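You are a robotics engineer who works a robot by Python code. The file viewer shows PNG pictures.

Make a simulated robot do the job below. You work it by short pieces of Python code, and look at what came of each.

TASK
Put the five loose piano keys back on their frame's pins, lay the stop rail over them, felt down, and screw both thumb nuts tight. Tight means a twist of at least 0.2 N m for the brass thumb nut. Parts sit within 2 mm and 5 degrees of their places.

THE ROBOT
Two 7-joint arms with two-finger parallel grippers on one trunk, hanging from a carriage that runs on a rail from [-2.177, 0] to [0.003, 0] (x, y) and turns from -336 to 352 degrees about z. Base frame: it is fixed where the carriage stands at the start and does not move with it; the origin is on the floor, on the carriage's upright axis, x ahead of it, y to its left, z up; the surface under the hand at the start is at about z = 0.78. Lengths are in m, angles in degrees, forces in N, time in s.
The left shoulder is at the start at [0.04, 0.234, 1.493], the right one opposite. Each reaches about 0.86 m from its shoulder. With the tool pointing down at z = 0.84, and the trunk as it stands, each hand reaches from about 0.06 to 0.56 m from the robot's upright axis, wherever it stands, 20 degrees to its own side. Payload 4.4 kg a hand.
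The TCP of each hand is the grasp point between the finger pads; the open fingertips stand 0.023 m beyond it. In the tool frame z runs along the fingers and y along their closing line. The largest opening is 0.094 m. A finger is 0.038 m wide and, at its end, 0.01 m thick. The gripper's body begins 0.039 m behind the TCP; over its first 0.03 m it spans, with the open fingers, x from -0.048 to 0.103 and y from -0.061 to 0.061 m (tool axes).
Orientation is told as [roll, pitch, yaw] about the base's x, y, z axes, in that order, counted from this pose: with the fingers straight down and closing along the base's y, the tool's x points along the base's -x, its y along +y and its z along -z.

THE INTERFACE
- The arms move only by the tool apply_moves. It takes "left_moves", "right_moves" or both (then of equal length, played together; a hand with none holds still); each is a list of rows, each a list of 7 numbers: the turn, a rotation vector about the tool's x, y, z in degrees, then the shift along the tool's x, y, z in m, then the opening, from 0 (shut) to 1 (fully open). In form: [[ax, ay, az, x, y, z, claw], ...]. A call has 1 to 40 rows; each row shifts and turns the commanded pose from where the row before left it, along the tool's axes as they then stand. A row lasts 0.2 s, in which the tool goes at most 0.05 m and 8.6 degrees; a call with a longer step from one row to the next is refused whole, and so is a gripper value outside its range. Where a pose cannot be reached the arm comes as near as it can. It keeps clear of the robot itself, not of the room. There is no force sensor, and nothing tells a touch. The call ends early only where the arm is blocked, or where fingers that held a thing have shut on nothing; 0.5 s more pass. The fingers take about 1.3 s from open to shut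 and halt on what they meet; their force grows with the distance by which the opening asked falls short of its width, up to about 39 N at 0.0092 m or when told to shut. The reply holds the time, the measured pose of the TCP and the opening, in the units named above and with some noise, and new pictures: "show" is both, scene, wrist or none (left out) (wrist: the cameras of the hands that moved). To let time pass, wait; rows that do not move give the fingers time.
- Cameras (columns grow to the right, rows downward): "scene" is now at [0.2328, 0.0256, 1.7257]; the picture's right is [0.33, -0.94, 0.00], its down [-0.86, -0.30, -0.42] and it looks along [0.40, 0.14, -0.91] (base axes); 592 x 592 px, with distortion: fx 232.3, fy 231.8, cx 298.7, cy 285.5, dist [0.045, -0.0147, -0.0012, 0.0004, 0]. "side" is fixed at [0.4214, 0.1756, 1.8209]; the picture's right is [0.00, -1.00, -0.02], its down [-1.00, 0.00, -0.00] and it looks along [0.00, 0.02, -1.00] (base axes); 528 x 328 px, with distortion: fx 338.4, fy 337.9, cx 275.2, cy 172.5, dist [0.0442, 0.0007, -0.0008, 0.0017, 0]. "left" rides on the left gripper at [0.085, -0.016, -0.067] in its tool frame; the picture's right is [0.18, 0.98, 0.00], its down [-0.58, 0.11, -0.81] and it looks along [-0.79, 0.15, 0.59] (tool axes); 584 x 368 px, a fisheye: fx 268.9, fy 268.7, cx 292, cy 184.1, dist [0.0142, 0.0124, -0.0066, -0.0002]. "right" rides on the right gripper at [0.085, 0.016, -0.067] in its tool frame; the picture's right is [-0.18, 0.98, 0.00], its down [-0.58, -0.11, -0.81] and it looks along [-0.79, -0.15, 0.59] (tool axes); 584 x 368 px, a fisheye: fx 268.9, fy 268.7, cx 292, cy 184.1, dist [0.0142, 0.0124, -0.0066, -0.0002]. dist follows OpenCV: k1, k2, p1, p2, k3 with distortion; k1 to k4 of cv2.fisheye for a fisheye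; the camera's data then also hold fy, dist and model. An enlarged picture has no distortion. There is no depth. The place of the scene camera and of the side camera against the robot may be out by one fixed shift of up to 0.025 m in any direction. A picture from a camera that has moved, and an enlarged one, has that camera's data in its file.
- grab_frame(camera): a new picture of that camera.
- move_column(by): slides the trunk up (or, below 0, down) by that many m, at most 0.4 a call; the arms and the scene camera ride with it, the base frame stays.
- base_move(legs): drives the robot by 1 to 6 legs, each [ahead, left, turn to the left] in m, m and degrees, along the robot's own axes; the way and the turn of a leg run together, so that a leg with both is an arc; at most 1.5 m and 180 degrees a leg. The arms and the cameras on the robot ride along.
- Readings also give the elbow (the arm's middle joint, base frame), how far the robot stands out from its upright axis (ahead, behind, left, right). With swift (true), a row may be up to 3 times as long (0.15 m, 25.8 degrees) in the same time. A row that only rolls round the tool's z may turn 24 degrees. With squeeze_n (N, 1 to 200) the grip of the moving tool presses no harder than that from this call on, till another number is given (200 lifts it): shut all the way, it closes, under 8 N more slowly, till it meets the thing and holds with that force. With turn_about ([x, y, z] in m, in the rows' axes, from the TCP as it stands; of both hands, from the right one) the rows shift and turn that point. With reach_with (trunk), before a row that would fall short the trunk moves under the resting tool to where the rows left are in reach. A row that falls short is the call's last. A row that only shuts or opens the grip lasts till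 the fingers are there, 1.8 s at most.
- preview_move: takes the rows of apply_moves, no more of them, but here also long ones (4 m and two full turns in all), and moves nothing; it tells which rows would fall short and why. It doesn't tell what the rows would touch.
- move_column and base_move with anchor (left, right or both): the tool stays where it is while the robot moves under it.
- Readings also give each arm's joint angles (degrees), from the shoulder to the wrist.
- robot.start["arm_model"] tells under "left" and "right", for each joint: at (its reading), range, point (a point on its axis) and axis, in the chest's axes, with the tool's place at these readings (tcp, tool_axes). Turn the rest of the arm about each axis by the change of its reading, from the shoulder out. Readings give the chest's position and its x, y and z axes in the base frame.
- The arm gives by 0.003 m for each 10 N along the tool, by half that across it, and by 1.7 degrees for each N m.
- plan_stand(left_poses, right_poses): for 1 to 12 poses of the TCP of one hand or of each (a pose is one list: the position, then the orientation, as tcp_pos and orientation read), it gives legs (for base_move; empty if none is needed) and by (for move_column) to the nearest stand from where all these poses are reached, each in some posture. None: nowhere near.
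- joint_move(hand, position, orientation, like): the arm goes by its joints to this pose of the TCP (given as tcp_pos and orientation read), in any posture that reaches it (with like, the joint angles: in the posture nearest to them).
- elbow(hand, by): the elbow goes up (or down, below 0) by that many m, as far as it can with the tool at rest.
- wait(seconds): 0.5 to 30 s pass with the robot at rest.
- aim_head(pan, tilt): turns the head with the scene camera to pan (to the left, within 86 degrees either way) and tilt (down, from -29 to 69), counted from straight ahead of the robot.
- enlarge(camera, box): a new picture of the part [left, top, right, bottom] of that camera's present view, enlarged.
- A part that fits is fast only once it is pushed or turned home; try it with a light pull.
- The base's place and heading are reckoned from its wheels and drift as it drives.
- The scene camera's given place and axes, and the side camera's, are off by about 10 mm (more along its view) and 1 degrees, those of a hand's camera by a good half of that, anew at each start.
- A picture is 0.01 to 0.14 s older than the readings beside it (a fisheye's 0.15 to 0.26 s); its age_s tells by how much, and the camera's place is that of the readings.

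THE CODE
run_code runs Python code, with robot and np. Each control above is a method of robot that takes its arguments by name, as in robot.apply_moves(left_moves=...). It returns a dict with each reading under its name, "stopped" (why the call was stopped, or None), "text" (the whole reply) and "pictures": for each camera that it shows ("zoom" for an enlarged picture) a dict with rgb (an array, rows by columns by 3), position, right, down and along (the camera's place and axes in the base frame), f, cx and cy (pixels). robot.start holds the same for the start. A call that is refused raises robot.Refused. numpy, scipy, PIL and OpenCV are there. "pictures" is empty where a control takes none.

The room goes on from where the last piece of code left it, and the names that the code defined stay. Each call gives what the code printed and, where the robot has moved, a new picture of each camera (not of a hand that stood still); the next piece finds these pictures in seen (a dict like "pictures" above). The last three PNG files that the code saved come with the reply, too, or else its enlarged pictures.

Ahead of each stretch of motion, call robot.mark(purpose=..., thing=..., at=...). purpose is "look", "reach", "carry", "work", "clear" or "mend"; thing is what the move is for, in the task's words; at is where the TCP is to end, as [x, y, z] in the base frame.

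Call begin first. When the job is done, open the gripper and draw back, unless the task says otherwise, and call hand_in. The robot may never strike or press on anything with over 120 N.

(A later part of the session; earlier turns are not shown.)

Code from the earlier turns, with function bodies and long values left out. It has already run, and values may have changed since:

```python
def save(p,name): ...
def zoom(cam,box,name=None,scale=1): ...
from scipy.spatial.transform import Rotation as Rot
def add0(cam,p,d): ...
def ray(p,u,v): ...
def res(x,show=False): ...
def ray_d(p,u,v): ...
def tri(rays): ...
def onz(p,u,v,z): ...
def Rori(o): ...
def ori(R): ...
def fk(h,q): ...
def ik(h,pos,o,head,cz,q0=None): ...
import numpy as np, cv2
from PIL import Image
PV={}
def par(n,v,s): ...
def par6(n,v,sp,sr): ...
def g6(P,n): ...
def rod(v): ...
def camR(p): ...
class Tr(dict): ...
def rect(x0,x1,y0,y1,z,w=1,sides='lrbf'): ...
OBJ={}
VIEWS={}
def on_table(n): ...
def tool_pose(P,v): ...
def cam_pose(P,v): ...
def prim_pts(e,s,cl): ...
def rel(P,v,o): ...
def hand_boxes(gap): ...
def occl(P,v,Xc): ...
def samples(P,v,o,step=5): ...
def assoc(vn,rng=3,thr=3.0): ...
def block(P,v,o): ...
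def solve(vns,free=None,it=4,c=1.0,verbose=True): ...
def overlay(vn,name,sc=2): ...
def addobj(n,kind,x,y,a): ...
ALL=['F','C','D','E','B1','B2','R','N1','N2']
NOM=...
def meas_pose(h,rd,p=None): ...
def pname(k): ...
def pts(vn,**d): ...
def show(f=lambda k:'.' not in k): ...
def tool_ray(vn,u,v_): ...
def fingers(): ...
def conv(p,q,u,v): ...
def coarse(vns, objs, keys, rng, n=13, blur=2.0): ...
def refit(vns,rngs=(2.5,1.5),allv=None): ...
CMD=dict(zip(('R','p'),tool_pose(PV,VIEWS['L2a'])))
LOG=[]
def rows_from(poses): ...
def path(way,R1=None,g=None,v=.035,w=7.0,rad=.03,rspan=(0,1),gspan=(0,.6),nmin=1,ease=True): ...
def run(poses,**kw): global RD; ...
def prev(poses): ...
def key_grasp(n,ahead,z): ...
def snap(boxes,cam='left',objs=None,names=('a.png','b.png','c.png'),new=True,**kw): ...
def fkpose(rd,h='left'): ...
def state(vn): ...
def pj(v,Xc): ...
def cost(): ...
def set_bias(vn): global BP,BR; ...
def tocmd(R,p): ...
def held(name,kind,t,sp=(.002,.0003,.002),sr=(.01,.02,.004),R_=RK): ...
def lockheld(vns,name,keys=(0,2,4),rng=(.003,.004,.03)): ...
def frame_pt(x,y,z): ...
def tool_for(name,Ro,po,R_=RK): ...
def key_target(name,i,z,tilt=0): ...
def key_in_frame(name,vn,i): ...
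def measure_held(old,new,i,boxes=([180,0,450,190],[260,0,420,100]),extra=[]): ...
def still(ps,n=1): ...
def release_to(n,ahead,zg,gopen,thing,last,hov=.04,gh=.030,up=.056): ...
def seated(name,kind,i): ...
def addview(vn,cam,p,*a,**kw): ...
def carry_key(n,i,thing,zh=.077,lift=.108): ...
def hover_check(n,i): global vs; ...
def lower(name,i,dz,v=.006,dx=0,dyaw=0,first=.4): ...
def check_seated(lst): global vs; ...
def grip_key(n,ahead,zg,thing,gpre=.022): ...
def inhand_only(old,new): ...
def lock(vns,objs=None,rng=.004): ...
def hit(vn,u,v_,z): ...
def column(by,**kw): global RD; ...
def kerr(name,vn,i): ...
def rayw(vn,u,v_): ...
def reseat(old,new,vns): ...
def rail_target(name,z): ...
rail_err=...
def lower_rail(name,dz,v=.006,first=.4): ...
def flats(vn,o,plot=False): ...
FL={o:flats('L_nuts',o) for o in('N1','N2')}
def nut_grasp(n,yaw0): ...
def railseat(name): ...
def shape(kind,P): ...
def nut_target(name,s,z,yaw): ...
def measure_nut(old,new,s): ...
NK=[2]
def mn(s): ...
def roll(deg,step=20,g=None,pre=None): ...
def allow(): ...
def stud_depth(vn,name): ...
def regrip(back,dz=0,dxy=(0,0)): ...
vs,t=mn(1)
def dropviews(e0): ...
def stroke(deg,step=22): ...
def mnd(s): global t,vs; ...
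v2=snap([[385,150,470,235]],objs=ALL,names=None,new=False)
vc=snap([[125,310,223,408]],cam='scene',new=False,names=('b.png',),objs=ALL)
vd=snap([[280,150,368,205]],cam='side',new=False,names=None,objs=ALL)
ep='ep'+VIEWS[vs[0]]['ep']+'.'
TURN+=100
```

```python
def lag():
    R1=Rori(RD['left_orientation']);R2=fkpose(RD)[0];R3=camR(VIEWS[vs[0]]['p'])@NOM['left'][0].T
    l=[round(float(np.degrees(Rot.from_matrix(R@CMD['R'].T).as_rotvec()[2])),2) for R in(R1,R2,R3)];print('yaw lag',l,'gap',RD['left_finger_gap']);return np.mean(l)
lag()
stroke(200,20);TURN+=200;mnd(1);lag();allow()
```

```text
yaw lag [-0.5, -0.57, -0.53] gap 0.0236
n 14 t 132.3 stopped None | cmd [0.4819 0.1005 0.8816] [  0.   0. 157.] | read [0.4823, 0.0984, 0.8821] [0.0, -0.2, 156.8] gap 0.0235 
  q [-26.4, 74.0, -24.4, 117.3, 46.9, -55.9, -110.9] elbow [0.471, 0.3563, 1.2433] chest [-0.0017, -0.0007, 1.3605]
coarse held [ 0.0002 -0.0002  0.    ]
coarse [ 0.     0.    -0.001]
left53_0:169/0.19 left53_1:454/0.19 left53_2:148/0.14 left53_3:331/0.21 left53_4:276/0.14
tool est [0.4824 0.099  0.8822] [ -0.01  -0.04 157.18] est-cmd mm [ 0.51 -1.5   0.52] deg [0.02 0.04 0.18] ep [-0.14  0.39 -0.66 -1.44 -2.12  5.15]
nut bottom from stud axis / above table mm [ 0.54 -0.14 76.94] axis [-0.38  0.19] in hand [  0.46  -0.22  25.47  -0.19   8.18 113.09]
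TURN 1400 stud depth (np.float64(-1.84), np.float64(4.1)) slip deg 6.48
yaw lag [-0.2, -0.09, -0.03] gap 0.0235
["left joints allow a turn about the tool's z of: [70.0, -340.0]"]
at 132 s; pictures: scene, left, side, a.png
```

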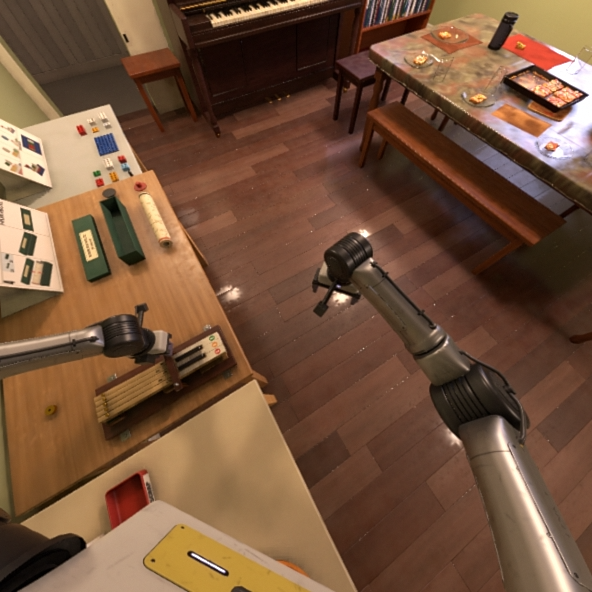

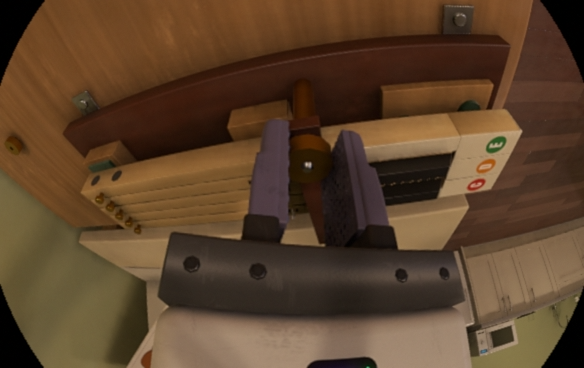

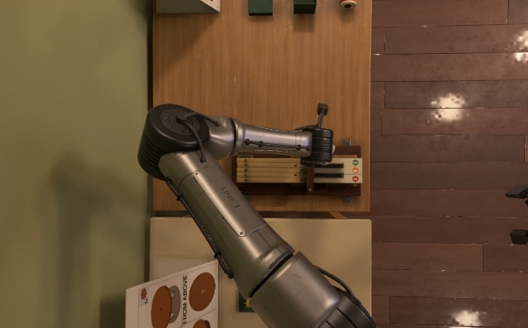

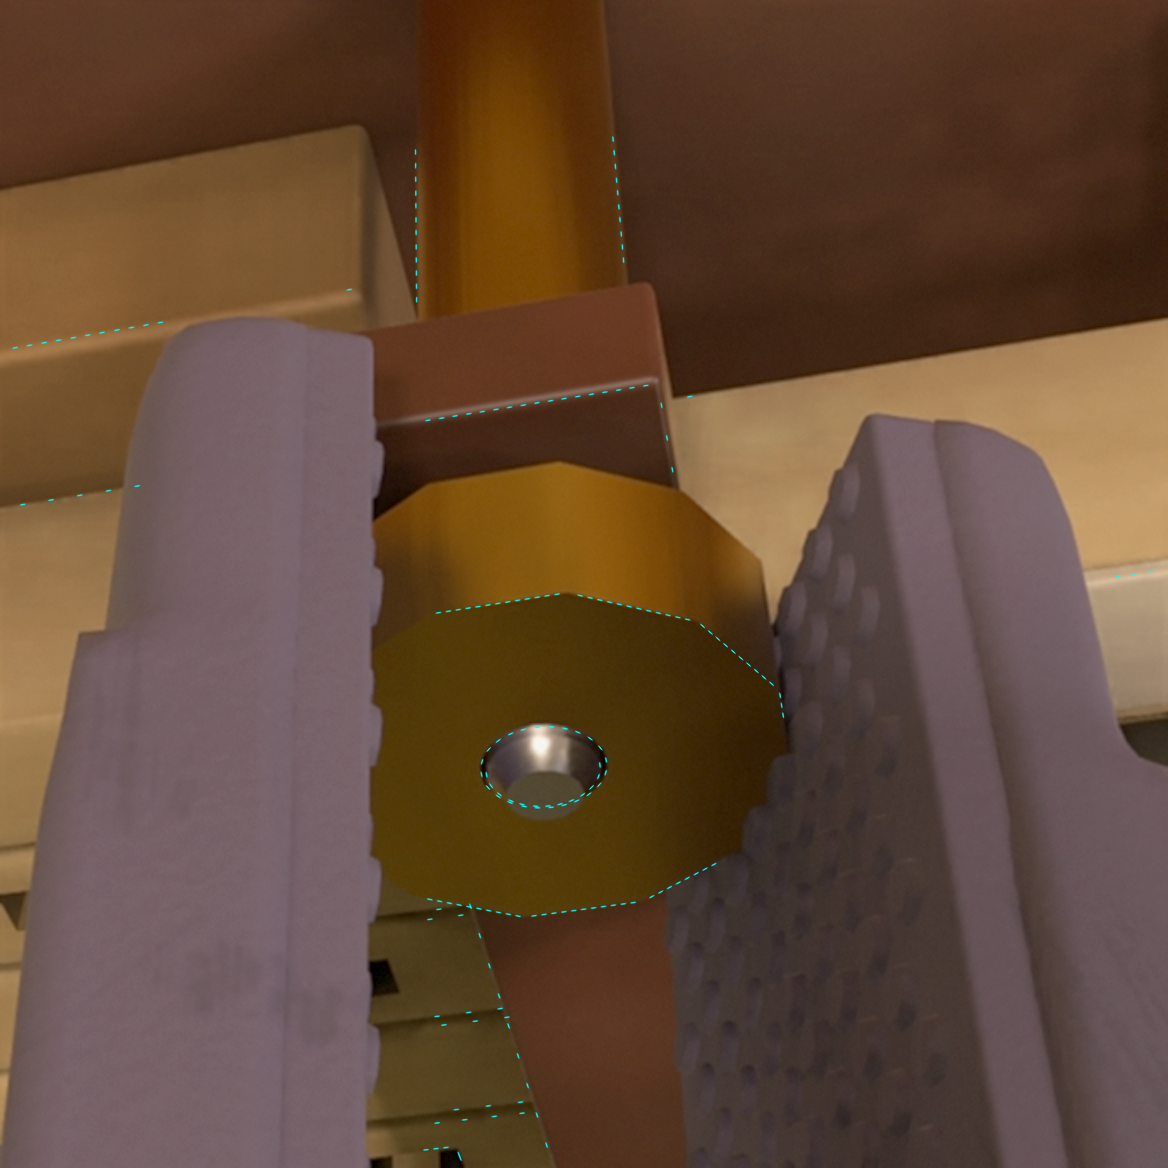

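```python
regrip(180,dz=-.0006);mnd(1);lag()
def step(deg,per=7.5):
    global TURN
    run(still(roll(deg,per,g=0.),2));TURN+=deg
s0=np.degrees(PV[f'hN{NK[0]}.5'])
for k in range(9):
    step(30 if k==0 else 15);mnd(1);l=lag();sl=np.degrees(PV[f'hN{NK[0]}.5'])
    if l>.15 or RD['left_finger_gap']>.0240 or sl<5.0 or RD['stopped']: break
```

```text
n 12 t 136.3 stopped None | cmd [0.4819 0.1005 0.881 ] [  0.   0. -23.] | read [0.4822, 0.0984, 0.8821] [0.0, 0.1, -23.4] gap 0.0235 
  q [-31.1, 28.6, 16.4, 117.3, 32.7, -90.5, 28.0] elbow [0.2667, 0.3451, 1.0676] chest [-0.0016, -0.0002, 1.3609]
coarse held [-0.0005  0.     -0.0417]
coarse [-0.0005  0.0005 -0.0005]
left54_0:187/0.30 left54_1:604/0.15 left54_2:137/0.15 left54_3:241/0.14 left54_4:396/0.23
tool est [0.4816 0.0995 0.8822] [ -0.04   0.05 -23.24] est-cmd mm [-0.23 -0.98  1.17] deg [-0.02  0.06 -0.24] ep [-0.7   0.37 -0.15 -1.24 -1.33  1.57]
nut bottom from stud axis / above table mm [-0.39 -0.   76.83] axis [-0.05  0.01] in hand [ -0.43  -0.19  25.62  -1.    -1.58 124.21]
TURN 1400 stud depth (np.float64(1.48), np.float64(4.4)) slip deg 7.12
yaw lag [-0.4, -0.35, -0.27] gap 0.0235
n 6 t 137.6 stopped None | cmd [0.4819 0.1005 0.881 ] [  0.   0. -53.] | read [0.4822, 0.0985, 0.882] [0.0, 0.2, -53.3] gap 0.0235 
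  q [-33.9, 38.0, 10.6, 117.3, 37.5, -84.2, 7.0] elbow [0.3061, 0.3698, 1.102] chest [-0.0013, -0.0004, 1.3608]
coarse held [-0.0002  0.0002  0.    ]
coarse [-0.0005 -0.0005 -0.0015]
left55_0:151/0.18 left55_1:670/0.19 left55_2:153/0.12 left55_3:82/0.08 left55_4:534/0.21
tool est [0.4818 0.1    0.882 ] [  0.04  -0.14 -53.04] est-cmd mm [-0.02 -0.54  0.99] deg [-0.09 -0.12 -0.04] ep [-0.58  0.12 -1.25 -3.62 -4.41  3.98]
nut bottom from stud axis / above table mm [-0.3   0.31 76.65] axis [-0.19  0.04] in hand [ -0.43  -0.16  25.63  -1.57   0.01 123.53]
TURN 1430 stud depth (np.float64(-1.96), np.float64(6.0)) slip deg 7.08
yaw lag [-0.3, -0.27, -0.24] gap 0.0235
n 4 t 138.5 stopped None | cmd [0.4819 0.1005 0.881 ] [  0.   0. -68.] | read [0.4823, 0.0986, 0.8819] [0.0, 0.2, -68.3] gap 0.0235 
  q [-34.8, 42.7, 7.6, 117.3, 39.5, -80.8, -3.6] elbow [0.3266, 0.3743, 1.1193] chest [-0.0015, -0.0003, 1.3608]
coarse held [-0.0002  0.0002  0.    ]
coarse [ 0.     -0.0005 -0.001 ]
left56_0:159/0.22 left56_1:746/0.18 left56_2:150/0.11 left56_3:37/0.05 left56_4:679/0.18
tool est [0.4822 0.1    0.8818] [ -0.12   0.01 -67.9 ] est-cmd mm [ 0.36 -0.5   0.73] deg [-0.04  0.11  0.1 ] ep [ 0.2   0.12 -0.64 -2.82  0.99  5.64]
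nut bottom from stud axis / above table mm [-0.16  0.37 76.42] axis [0.02 0.03] in hand [ -0.4   -0.18  25.59  -1.58  -0.3  123.07]
TURN 1445 stud depth (np.float64(-1.98), np.float64(7.9)) slip deg 7.05
yaw lag [-0.3, -0.14, -0.14] gap 0.0235
n 4 t 139.4 stopped None | cmd [0.4819 0.1005 0.881 ] [  0.   0. -83.] | read [0.4824, 0.0986, 0.8819] [-0.1, 0.1, -83.1] gap 0.0235 
  q [-35.5, 47.4, 4.5, 117.3, 41.3, -77.4, -14.4] elbow [0.3472, 0.3835, 1.1384] chest [-0.0015, -0.0002, 1.3608]
coarse held [-0.0002  0.0002 -0.0833]
coarse [-0.0005  0.     -0.0005]
left57_0:146/0.24 left57_1:616/0.16 left57_2:136/0.13 left57_4:674/0.24
tool est [0.4825 0.1001 0.8817] [ -0.21   0.01 -82.7 ] est-cmd mm [ 0.61 -0.4   0.66] deg [-0.02  0.21  0.3 ] ep [-0.21  0.47 -0.56 -2.72  1.98  6.35]
nut bottom from stud axis / above table mm [-0.02  0.43 76.29] axis [0.06 0.08] in hand [ -0.48  -0.15  25.66  -2.47  -1.15 122.98]
TURN 1460 stud depth (np.float64(1.32), np.float64(4.4)) slip deg 7.05
yaw lag [-0.1, -0.1, -0.03] gap 0.0235
n 4 t 140.3 stopped None | cmd [0.4819 0.1005 0.881 ] [  0.   0. -98.] | read [0.4825, 0.0989, 0.8819] [0.0, -0.1, -97.8] gap 0.0235 
  q [-36.0, 51.2, 2.0, 117.3, 42.5, -74.3, -25.9] elbow [0.3689, 0.3856, 1.1541] chest [-0.0013, -0.0003, 1.3608]
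coarse held [-0.0002  0.     -0.0417]
coarse [-0.0005 -0.0005 -0.001 ]
left58_0:162/0.17 left58_1:526/0.17 left58_2:130/0.24 left58_4:532/0.21
tool est [0.4826 0.1004 0.8818] [ -0.06  -0.12 -97.43] est-cmd mm [ 0.72 -0.1   0.72] deg [-0.11  0.08  0.57] ep [-0.01  0.45 -0.61 -1.44  0.89  6.92]
nut bottom from stud axis / above table mm [-0.08  1.17 76.86] axis [ 0.12 -0.23] in hand [-0.04 -0.31 25.15  1.88  5.82 97.81]
TURN 1475 stud depth (np.float64(-2.0), np.float64(7.7)) slip deg 5.6
yaw lag [0.2, 0.15, 0.15] gap 0.0235
at 140 s; pictures: scene, left, side, a.png
```

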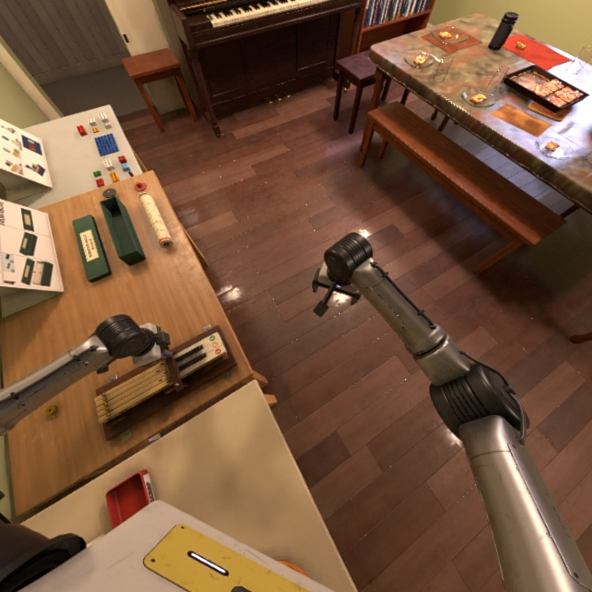

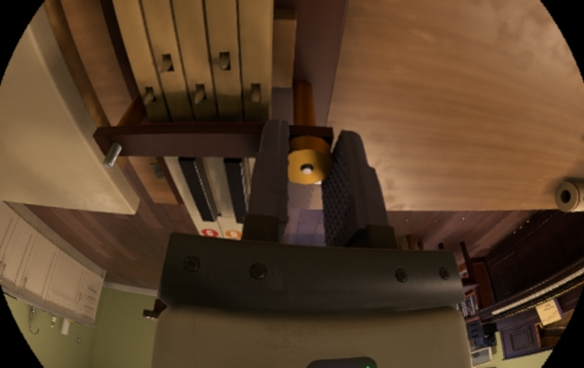

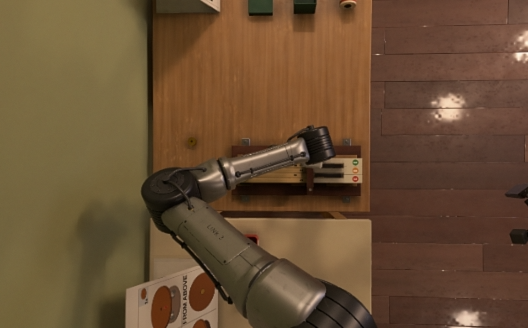

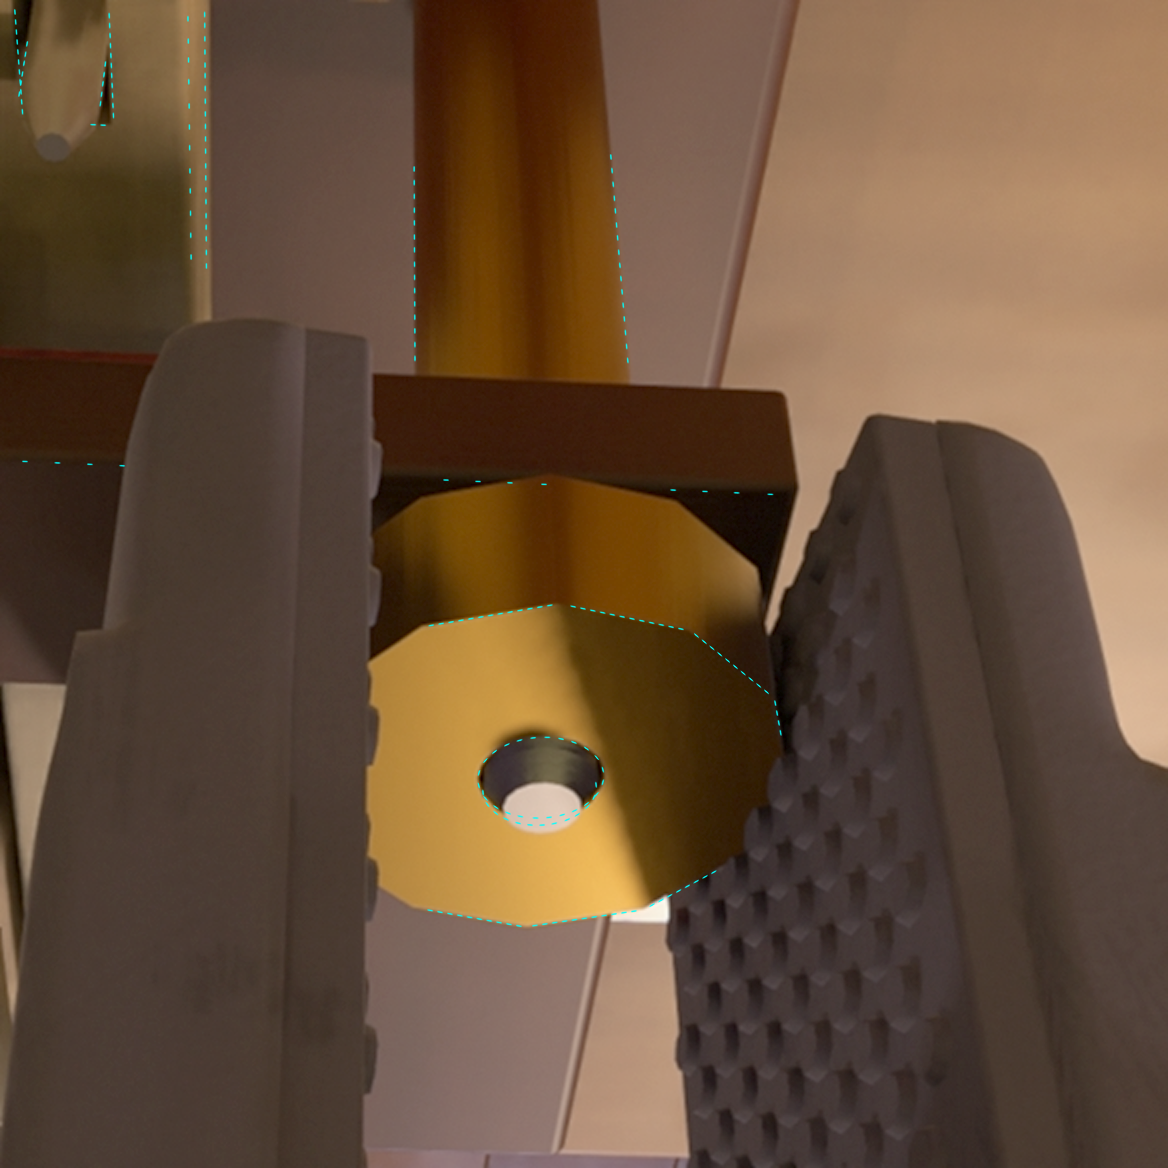

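```python
for k in range(4):
    step(5,5);mnd(1);l=lag();sl=np.degrees(PV[f'hN{NK[0]}.5'])
    if l>.42 or RD['left_finger_gap']>.0242 or sl<1.0 or RD['stopped']: break
```

```text
n 3 t 141.1 stopped None | cmd [0.4819 0.1005 0.881 ] [   0.    0. -103.] | read [0.4825, 0.1006, 0.8812] [0.0, 0.1, -102.9] gap 0.0241 
  q [-36.1, 52.8, 0.8, 117.3, 42.8, -73.1, -29.5] elbow [0.3741, 0.3852, 1.1589] chest [-0.0004, 0.0011, 1.3614]
coarse held [-0.0008  0.0002 -0.0833]
coarse [-0.0005 -0.0015 -0.0015]
left59_0:192/0.33 left59_1:519/0.18 left59_2:138/0.15 left59_4:542/0.21
tool est [0.4828 0.1009 0.8815] [  -0.06   -0.02 -102.54] est-cmd mm [0.9  0.36 0.48] deg [-0.01  0.07  0.46] ep [ 0.35  0.   -0.61 -2.42  2.44  6.55]
nut bottom from stud axis / above table mm [-0.07  0.48 76.21] axis [ 0.13 -0.08] in hand [-1.28 -0.21 25.57  1.41  1.26 11.54]
TURN 1480 stud depth (np.float64(-2.02), np.float64(6.4)) slip deg 0.66
yaw lag [0.1, 0.1, 0.06] gap 0.0241
at 141 s; pictures: scene, left, side, a.png
```

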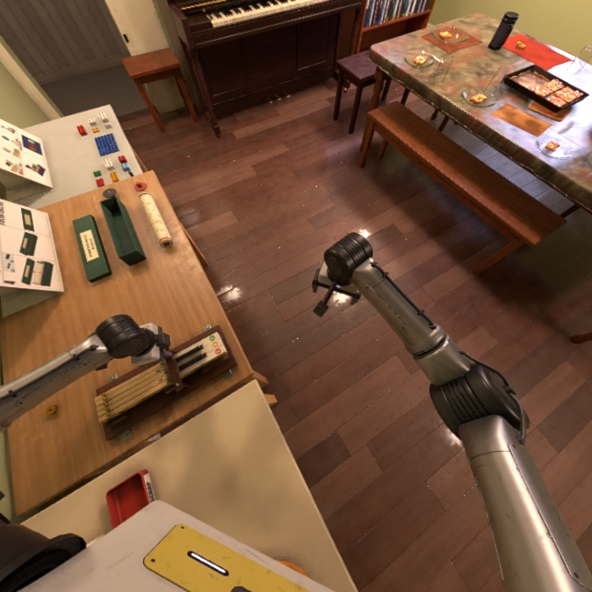

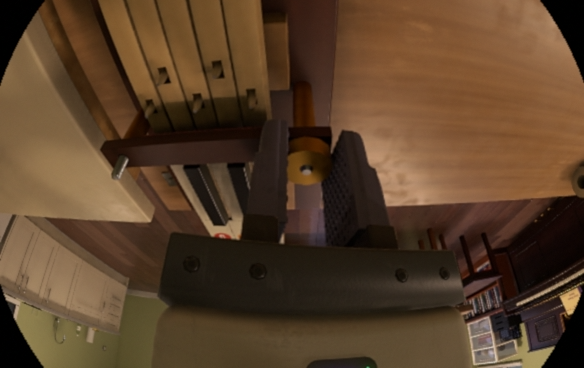

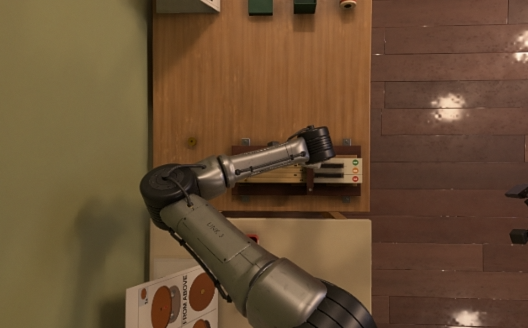

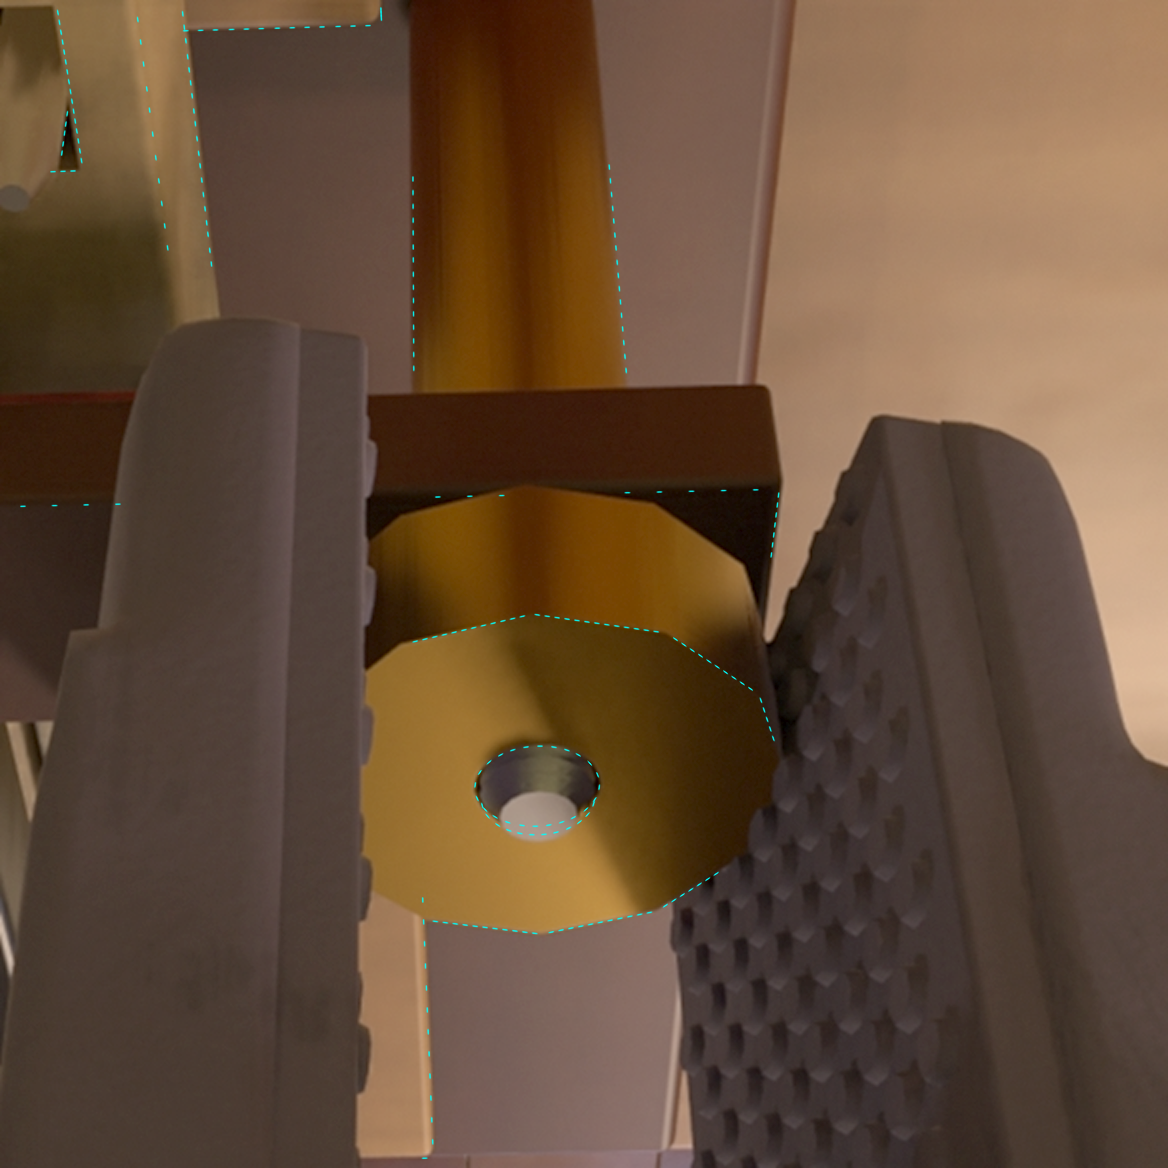

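```python
import inspect
robot.mark(purpose='work',thing='first brass thumb nut',at=[0.4819,0.1005,0.881])
ps=[(CMD['R'],CMD['p'],0.)]*3
run(still(roll(8,4,g=0.,pre=ps),2),squeeze_n=200);TURN+=8
mnd(1);lag()
```

```text
n 7 t 142.7 stopped None | cmd [0.4819 0.1005 0.881 ] [   0.    0. -111.] | read [0.4826, 0.1005, 0.8812] [0.2, 0.1, -110.3] gap 0.0241 
  q [-36.1, 55.0, -0.9, 117.4, 43.4, -71.3, -35.0] elbow [0.3836, 0.3876, 1.1671] chest [-0.0001, 0.001, 1.3615]
coarse held [ 0.      0.0002 -0.0833]
coarse [-0.0005 -0.0005 -0.001 ]
left60_0:198/0.17 left60_1:517/0.16 left60_2:140/0.14 left60_4:530/0.22
tool est [0.4829 0.1008 0.8817] [   0.08   -0.02 -110.12] est-cmd mm [1.04 0.33 0.69] deg [-0.05 -0.07  0.88] ep [ 0.12 -0.03 -0.5  -0.52  1.66  3.47]
nut bottom from stud axis / above table mm [-0.01  0.53 76.36] axis [-0.02 -0.05] in hand [-1.26 -0.21 25.62  1.42  1.19 -1.27]
TURN 1488 stud depth (np.float64(-2.04), np.float64(4.8)) slip deg -0.07
yaw lag [0.7, 0.61, 0.67] gap 0.0241
at 143 s; pictures: scene, left, side, a.png
```

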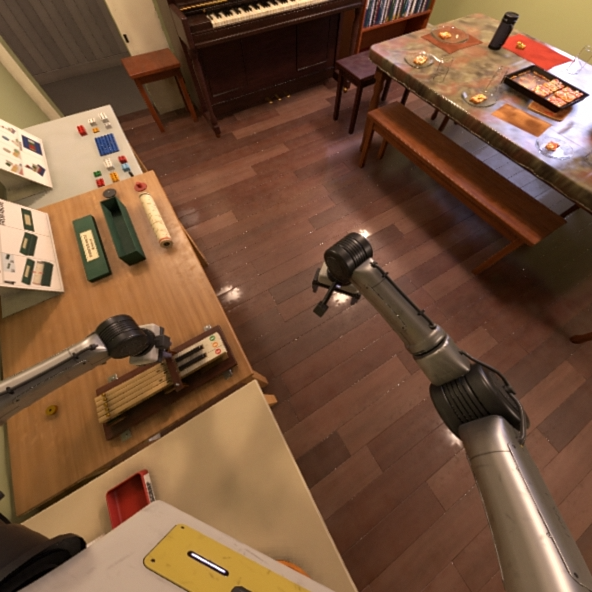

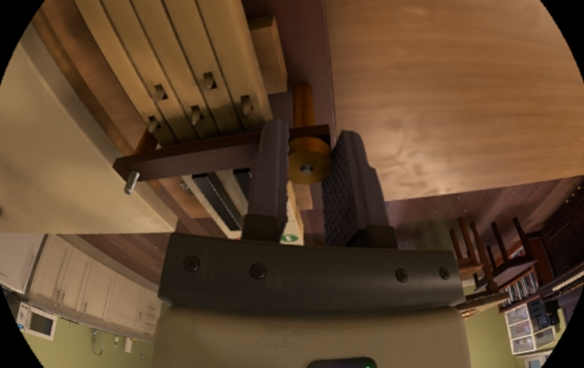

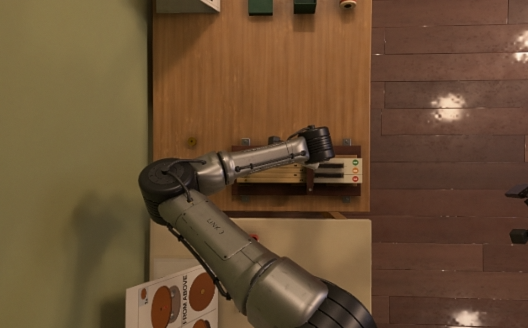

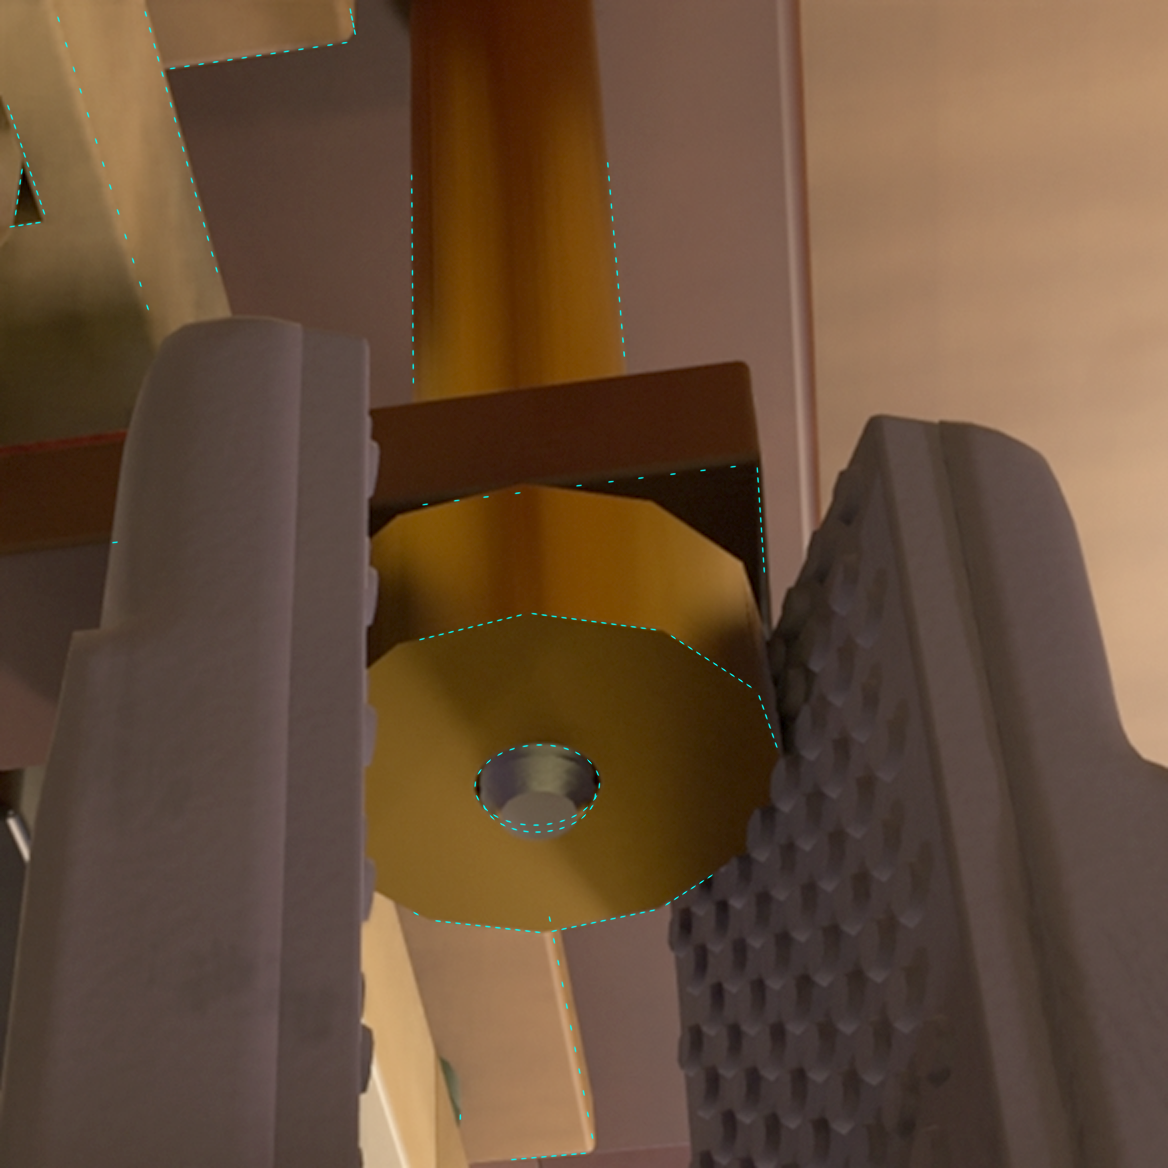

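```python
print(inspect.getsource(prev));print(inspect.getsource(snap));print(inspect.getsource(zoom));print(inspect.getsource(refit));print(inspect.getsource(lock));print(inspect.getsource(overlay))
print(FL, PV['N2.x'],PV['N2.y'],ALL)
sv=snap([[170,122,212,164]],cam='side',objs=['N2'],names=None)
overlay(sv[0],'a.png')
print([ (k,np.round(l[0]['p'],4),np.round(ori(l[0]['R']),1),l[0]['g'],l[1]['time_s'],l[1]['left_finger_gap']) for k,l in list(enumerate(LOG))[-28:]])
```

```text
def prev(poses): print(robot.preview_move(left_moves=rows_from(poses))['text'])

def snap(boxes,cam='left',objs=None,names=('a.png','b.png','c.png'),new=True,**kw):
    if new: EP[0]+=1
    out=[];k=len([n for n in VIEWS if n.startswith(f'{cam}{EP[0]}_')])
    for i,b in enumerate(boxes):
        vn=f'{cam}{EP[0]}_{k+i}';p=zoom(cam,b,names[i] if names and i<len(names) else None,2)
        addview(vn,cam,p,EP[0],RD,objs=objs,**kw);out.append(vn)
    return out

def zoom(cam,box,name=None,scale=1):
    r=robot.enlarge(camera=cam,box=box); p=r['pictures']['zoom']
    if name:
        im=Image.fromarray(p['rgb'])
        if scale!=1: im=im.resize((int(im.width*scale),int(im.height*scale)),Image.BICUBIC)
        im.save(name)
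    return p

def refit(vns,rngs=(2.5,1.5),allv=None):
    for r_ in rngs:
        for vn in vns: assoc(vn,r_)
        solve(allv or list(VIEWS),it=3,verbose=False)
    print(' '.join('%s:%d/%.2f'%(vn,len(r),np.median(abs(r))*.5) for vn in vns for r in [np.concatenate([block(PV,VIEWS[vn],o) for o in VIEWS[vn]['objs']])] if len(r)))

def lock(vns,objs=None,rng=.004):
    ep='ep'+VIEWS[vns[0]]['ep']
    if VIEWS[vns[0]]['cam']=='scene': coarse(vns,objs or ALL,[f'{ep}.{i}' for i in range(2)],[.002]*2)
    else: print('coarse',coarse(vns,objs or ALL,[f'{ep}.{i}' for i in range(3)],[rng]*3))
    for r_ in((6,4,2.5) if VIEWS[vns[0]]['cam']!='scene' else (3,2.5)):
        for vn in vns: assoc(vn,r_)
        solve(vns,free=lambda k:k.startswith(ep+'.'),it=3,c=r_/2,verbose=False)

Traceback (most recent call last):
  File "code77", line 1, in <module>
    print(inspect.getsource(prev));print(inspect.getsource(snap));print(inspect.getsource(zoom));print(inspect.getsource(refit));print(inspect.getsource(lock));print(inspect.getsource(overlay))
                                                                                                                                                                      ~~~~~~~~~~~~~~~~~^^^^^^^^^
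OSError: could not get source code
at 143 s; pictures: none, as the robot has not moved
```

```python
print(FL, PV['N2.x'],PV['N2.y'],ALL)
sv=snap([[170,122,212,164]],cam='side',objs=['N2'],names=None)
overlay(sv[0],'a.png')
for k,l in list(enumerate(LOG))[-28:]: print(k,np.round(l[0]['p'],4),np.round(ori(l[0]['R']),1),round(l[0]['g'],3),l[1]['time_s'],l[1]['left_finger_gap'],l[1]['left_joint angles'])
```

```text
{'N1': np.float64(18.90526047956608), 'N2': np.float64(19.13307118532022)} 0.5146966406679528 0.4514621686650409 ['F', 'N2', 'tC', 'tCs', 'tD', 'tDs', 'tE', 'sR2']
36 [0.4734 0.1    0.872 ] [0.3 0.2 0.4] 0.0 81.8 0.0176 [-25.6, 12.7, 25.6, 117.0, 21.6, -98.0, 35.4]
37 [0.4737 0.1    0.8707] [0.3 0.2 0.4] 0.0 82.3 0.0176 [-25.5, 12.7, 25.5, 116.8, 21.5, -97.9, 35.4]
38 [0.4737 0.1    0.8707] [0.3 0.2 0.4] 0.229 83.6 0.0214 [-25.6, 12.8, 25.6, 116.7, 21.5, -97.7, 35.3]
39 [0.5879 0.4121 0.8408] [ 0.   0.  48.9] 0.468 86.8 0.0441 [-24.1, 25.4, 62.9, 72.9, 33.2, -85.2, 36.2]
40 [0.5869 0.4135 0.8071] [ 0.   0.  48.9] 0.383 87.9 0.036 [-22.2, 25.7, 61.5, 66.2, 32.4, -79.9, 34.0]
41 [0.5877 0.4136 0.8051] [ 0.   0.  48.9] 0.0 88.8 0.0253 [-22.0, 25.9, 61.4, 65.5, 32.4, -79.5, 33.8]
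42 [0.4819 0.0998 0.9034] [  0.   0. 125.] 0.0 92.7 0.0252 [-3.0, -12.5, 52.8, 121.0, -5.3, -109.0, 120.9]
43 [0.4822 0.1002 0.8921] [  0.   0. 125.] 0.0 94.2 0.0252 [-3.1, -12.7, 52.9, 119.0, -5.3, -106.9, 120.8]
44 [0.4816 0.1009 0.8898] [  0.   0. 125.] 0.0 95.1 0.0252 [-3.1, -12.8, 53.0, 118.8, -5.3, -106.5, 120.8]
45 [0.4816 0.1009 0.8876] [  0.   0. 125.] 0.0 95.8 0.0252 [-3.2, -12.9, 53.1, 118.4, -5.3, -106.1, 120.8]
46 [0.4816 0.1009 0.8854] [  0.   0. 125.] 0.0 96.5 0.0252 [-3.3, -13.0, 53.1, 118.1, -5.2, -105.5, 120.7]
47 [0.4816 0.1009 0.8832] [  0.   0. 125.] 0.0 97.2 0.0252 [-3.3, -13.0, 53.1, 118.0, -5.2, -105.5, 120.7]
48 [0.4819 0.1005 0.8832] [  0.   0. -30.] 0.0 100.1 0.0252 [-30.7, 27.5, 17.7, 117.8, 32.5, -91.8, 19.8]
49 [0.4819 0.1005 0.8832] [  0.   0. 105.] 0.0 102.7 0.025 [-19.9, 77.2, -33.2, 117.7, 46.7, -53.2, -159.4]
50 [0.4819 0.1005 0.8832] [  0.   0. 105.] 0.0 108.0 0.0251 [-8.7, -8.4, 46.8, 117.8, 0.7, -105.9, 109.0]
51 [0.4819 0.1005 0.8832] [  0.   0. 105.] 0.0 112.0 0.0251 [-19.4, 77.2, -33.8, 117.5, 46.8, -53.1, -159.5]
52 [0.4819 0.1005 0.8824] [  0.   0. 105.] 0.0 117.6 0.0252 [-9.5, -7.8, 46.0, 117.6, 1.5, -105.4, 110.1]
53 [0.4819 0.1005 0.8824] [  0.   0. 105.] 0.0 121.8 0.0236 [-18.8, 77.1, -34.5, 117.4, 46.5, -53.1, -159.5]
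54 [0.4819 0.1005 0.8816] [ 0.  0. 97.] 0.0 127.2 0.0239 [-11.4, -5.7, 43.7, 117.5, 4.1, -105.3, 105.3]
55 [0.4819 0.1005 0.8816] [ 0.  0. -3.] 0.0 129.5 0.0236 [-28.6, 21.7, 21.0, 117.4, 28.5, -94.7, 40.6]
56 [0.4819 0.1005 0.8816] [  0.   0. 157.] 0.0 132.3 0.0235 [-26.4, 74.0, -24.4, 117.3, 46.9, -55.9, -110.9]
57 [0.4819 0.1005 0.881 ] [  0.   0. -23.] 0.0 136.3 0.0235 [-31.1, 28.6, 16.4, 117.3, 32.7, -90.5, 28.0]
58 [0.4819 0.1005 0.881 ] [  0.   0. -53.] 0.0 137.6 0.0235 [-33.9, 38.0, 10.6, 117.3, 37.5, -84.2, 7.0]
59 [0.4819 0.1005 0.881 ] [  0.   0. -68.] 0.0 138.5 0.0235 [-34.8, 42.7, 7.6, 117.3, 39.5, -80.8, -3.6]
60 [0.4819 0.1005 0.881 ] [  0.   0. -83.] 0.0 139.4 0.0235 [-35.5, 47.4, 4.5, 117.3, 41.3, -77.4, -14.4]
61 [0.4819 0.1005 0.881 ] [  0.   0. -98.] 0.0 140.3 0.0235 [-36.0, 51.2, 2.0, 117.3, 42.5, -74.3, -25.9]
62 [0.4819 0.1005 0.881 ] [   0.    0. -103.] 0.0 141.1 0.0241 [-36.1, 52.8, 0.8, 117.3, 42.8, -73.1, -29.5]
63 [0.4819 0.1005 0.881 ] [   0.    0. -111.] 0.0 142.7 0.0241 [-36.1, 55.0, -0.9, 117.4, 43.4, -71.3, -35.0]
at 143 s; pictures: a.png
```

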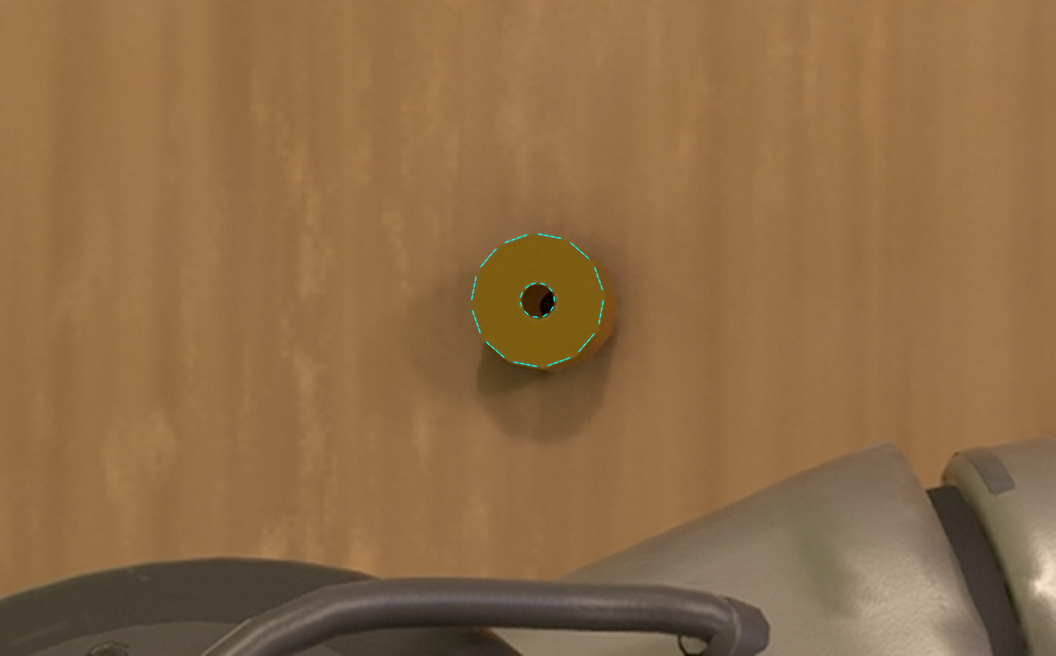

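```python
for k in (39,40,41,42,49,50): print(k,LOG[k][1]['left_elbow'],LOG[k][1]["left joints allow a turn about the tool's z of"])
Rn=Rori([0,0,26.6]);pn=np.array([PV['N2.x'],PV['N2.y']+.0015,.8051])
go=.044/.094
p0=CMD['p'].copy()
ps=[(CMD['R'],p0,go)]+path([p0+[0,0,.045],pn+[0,-.03,.085],pn+[0,0,.03]],Rn,go,v=.035,w=8.2,rspan=(.05,.92),gspan=(0,1))
print(len(ps));prev(ps)
pm=frame_pt(-PV['xpo'],PV['ypo'],.0764+.0256)
print(pm)
for y in (90,105,120,135,150):
    q=[ps[-1],(Rn,pn+[0,0,.09],0.),(Rori([0,0,(26.6+y)/2]),(pn+pm)/2+[0,0,.07],0.),(Rori([0,0,y]),pm+[0,0,.03],0.),(Rori([0,0,y]),pm,0.)]
    print(y);prev(q)
```

```text
39 [0.2785, 0.3258, 1.0548] [230.0, -210.0]
40 [0.2855, 0.318, 1.0535] [230.0, -200.0]
41 [0.2895, 0.3171, 1.0548] [230.0, -200.0]
42 [0.1609, 0.0823, 0.9919] [360.0, 0.0]
49 [0.4827, 0.3469, 1.2559] [10.0, -360.0]
50 [0.1615, 0.1228, 0.9868] [360.0, -20.0]
23
every row is in reach
[0.3744 0.0991 0.8817]
90
every row is in reach
105
every row is in reach
120
every row is in reach
135
every row is in reach
150
every row is in reach
at 143 s; pictures: scene, side
```

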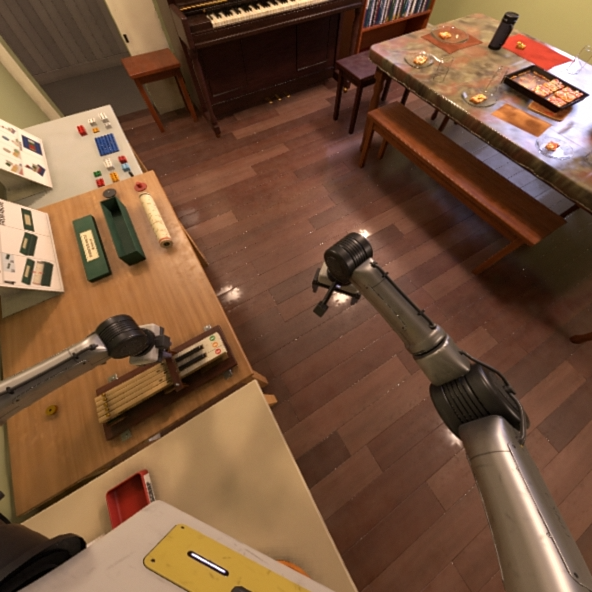

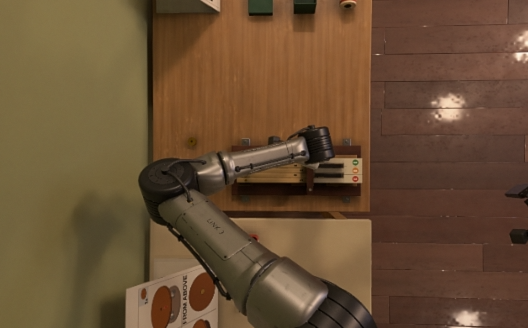

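```python
robot.mark(purpose='reach',thing='second brass thumb nut',at=[float(x) for x in pn])
p0=CMD['p'].copy()
ps=[(CMD['R'],p0,go)]+path([p0+[0,0,.045],pn+[0,-.02,.085],pn+[0,0,.025]],Rn,go,v=.035,w=8.2,rspan=(.05,.92),gspan=(0,1))
run(still(ps,2),squeeze_n=20)
dropviews(46)
vs=snap([[230,30,390,190]],objs=['N2'],names=None)
lock(vs,objs=['N2'],rng=.003);Rt,pt=state(vs[0]);overlay(vs[0],'a.png')
Ro,po=OBJ['N2'][1](PV,VIEWS[vs[0]]);print('nut in tool',np.round(Rt.T@(po-pt)*1e3,2),'base',np.round((po-pt)*1e3,2))
```

```text
n 25 t 148.3 stopped None | cmd [0.5147 0.453  0.8301] [ 0.   0.  26.6] | read [0.5151, 0.4533, 0.8309] [0.0, 0.0, 26.2] gap 0.0438 
  q [-42.1, 23.9, 55.6, 77.2, 48.8, -73.9, 18.4] elbow [0.2126, 0.3885, 1.1035] chest [-0.0006, 0.0009, 1.3612]
coarse [ 0.      0.0005 -0.001 ]
tool est [0.5147 0.4534 0.8308] [-0.04  0.06 26.33] est-cmd mm [0.02 0.48 0.69] deg [-0.07  0.03 -0.27] ep [-0.23  0.14 -0.51 -0.78  0.85  0.53]
nut in tool [ 0.84 -1.73 51.05] base [ -0.02  -1.98 -51.05]
at 148 s; pictures: scene, left, side, a.png
```

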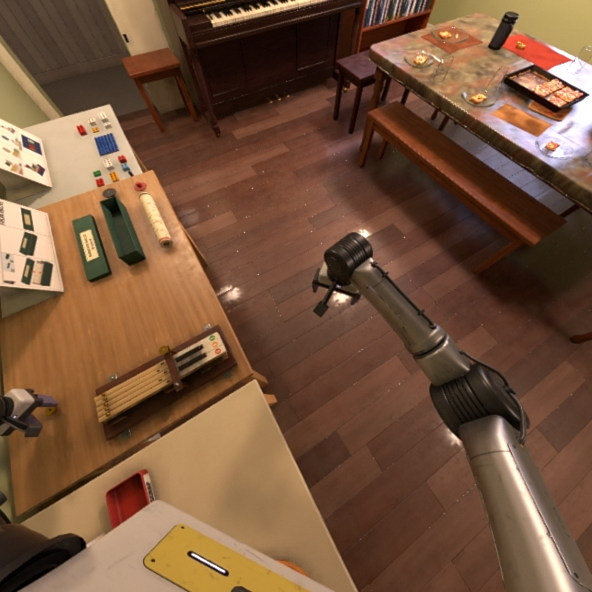

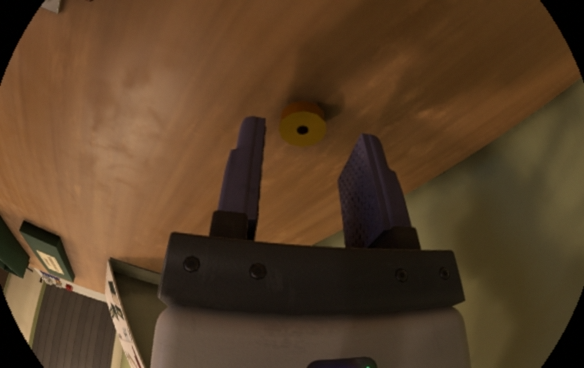

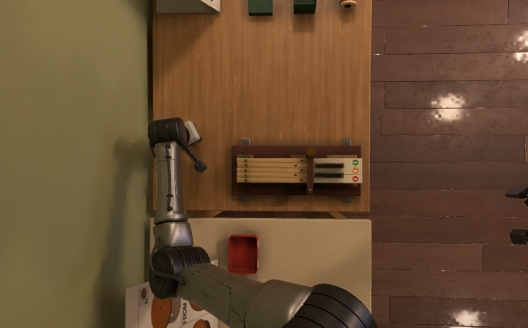

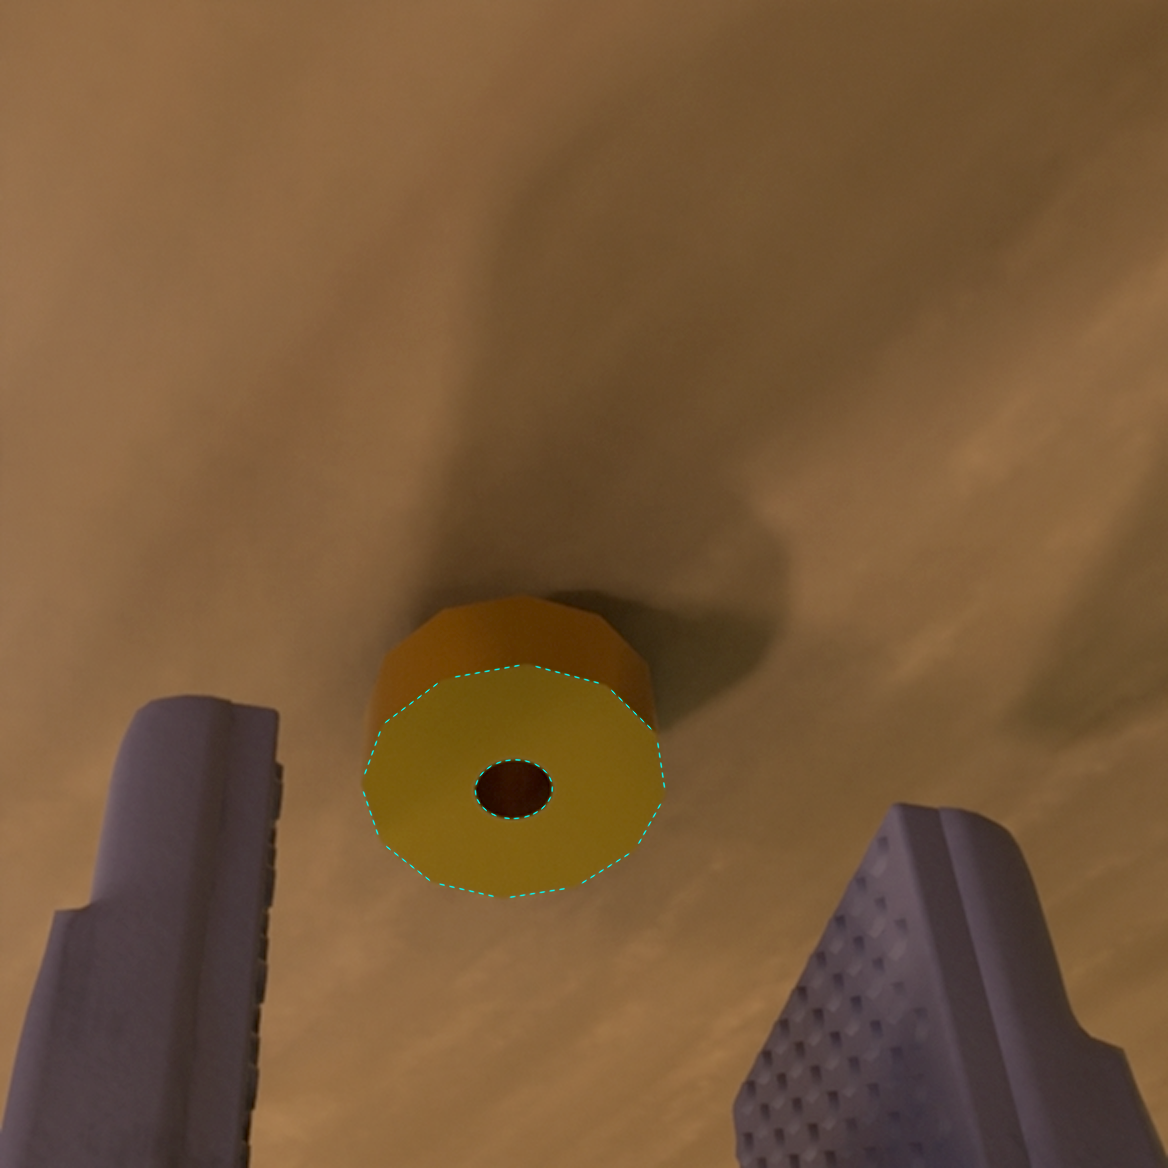

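```python
sv=snap([[280,143,368,198]],cam='side',objs=[o for o in ALL if o!='N2'],names=None);overlay(sv[0],'b.png')
pg=np.array([CMD['p'][0],CMD['p'][1]-.0019,.8051])
ps=path([pg],Rn,.036/.094,v=.015,gspan=(.5,1))
run(ps+[ps[-1],(Rn,pg,0.),(Rn,pg,0.)],squeeze_n=20)
ALL.remove('N2')
NK[0]+=1;nm=f'hN{NK[0]}';held(nm,'M',[0,0,.026],sr=(.01,.01,.3))
vs=snap([[250,90,370,210]],objs=[nm],names=None)
lockheld(vs,nm,keys=(0,2,5),rng=(.002,.001,.25))
for r_ in(3,1.5):
    assoc(vs[0],r_);solve(vs,free=lambda k:k.startswith(nm+'.'),verbose=r_<2)
print(np.round(g6(PV,nm)*1e3,2),np.degrees(PV[nm+'.5']));overlay(vs[0],'a.png')
```

```text
n 5 t 150.1 stopped None | cmd [0.5147 0.4511 0.8051] [ 0.   0.  26.6] | read [0.5153, 0.4501, 0.8053] [-0.2, 0.1, 26.2] gap 0.0246 
  q [-39.5, 24.2, 53.8, 72.5, 48.0, -71.0, 16.8] elbow [0.223, 0.377, 1.094] chest [-0.0006, 0.0009, 1.3612]
coarse held [0.     0.0002 0.0833]
left64_0:97/0.08
[  0.74  -0.2   25.56   0.69   4.03 121.39] 6.955206474745361
at 150 s; pictures: scene, left, side, b.png, a.png
```

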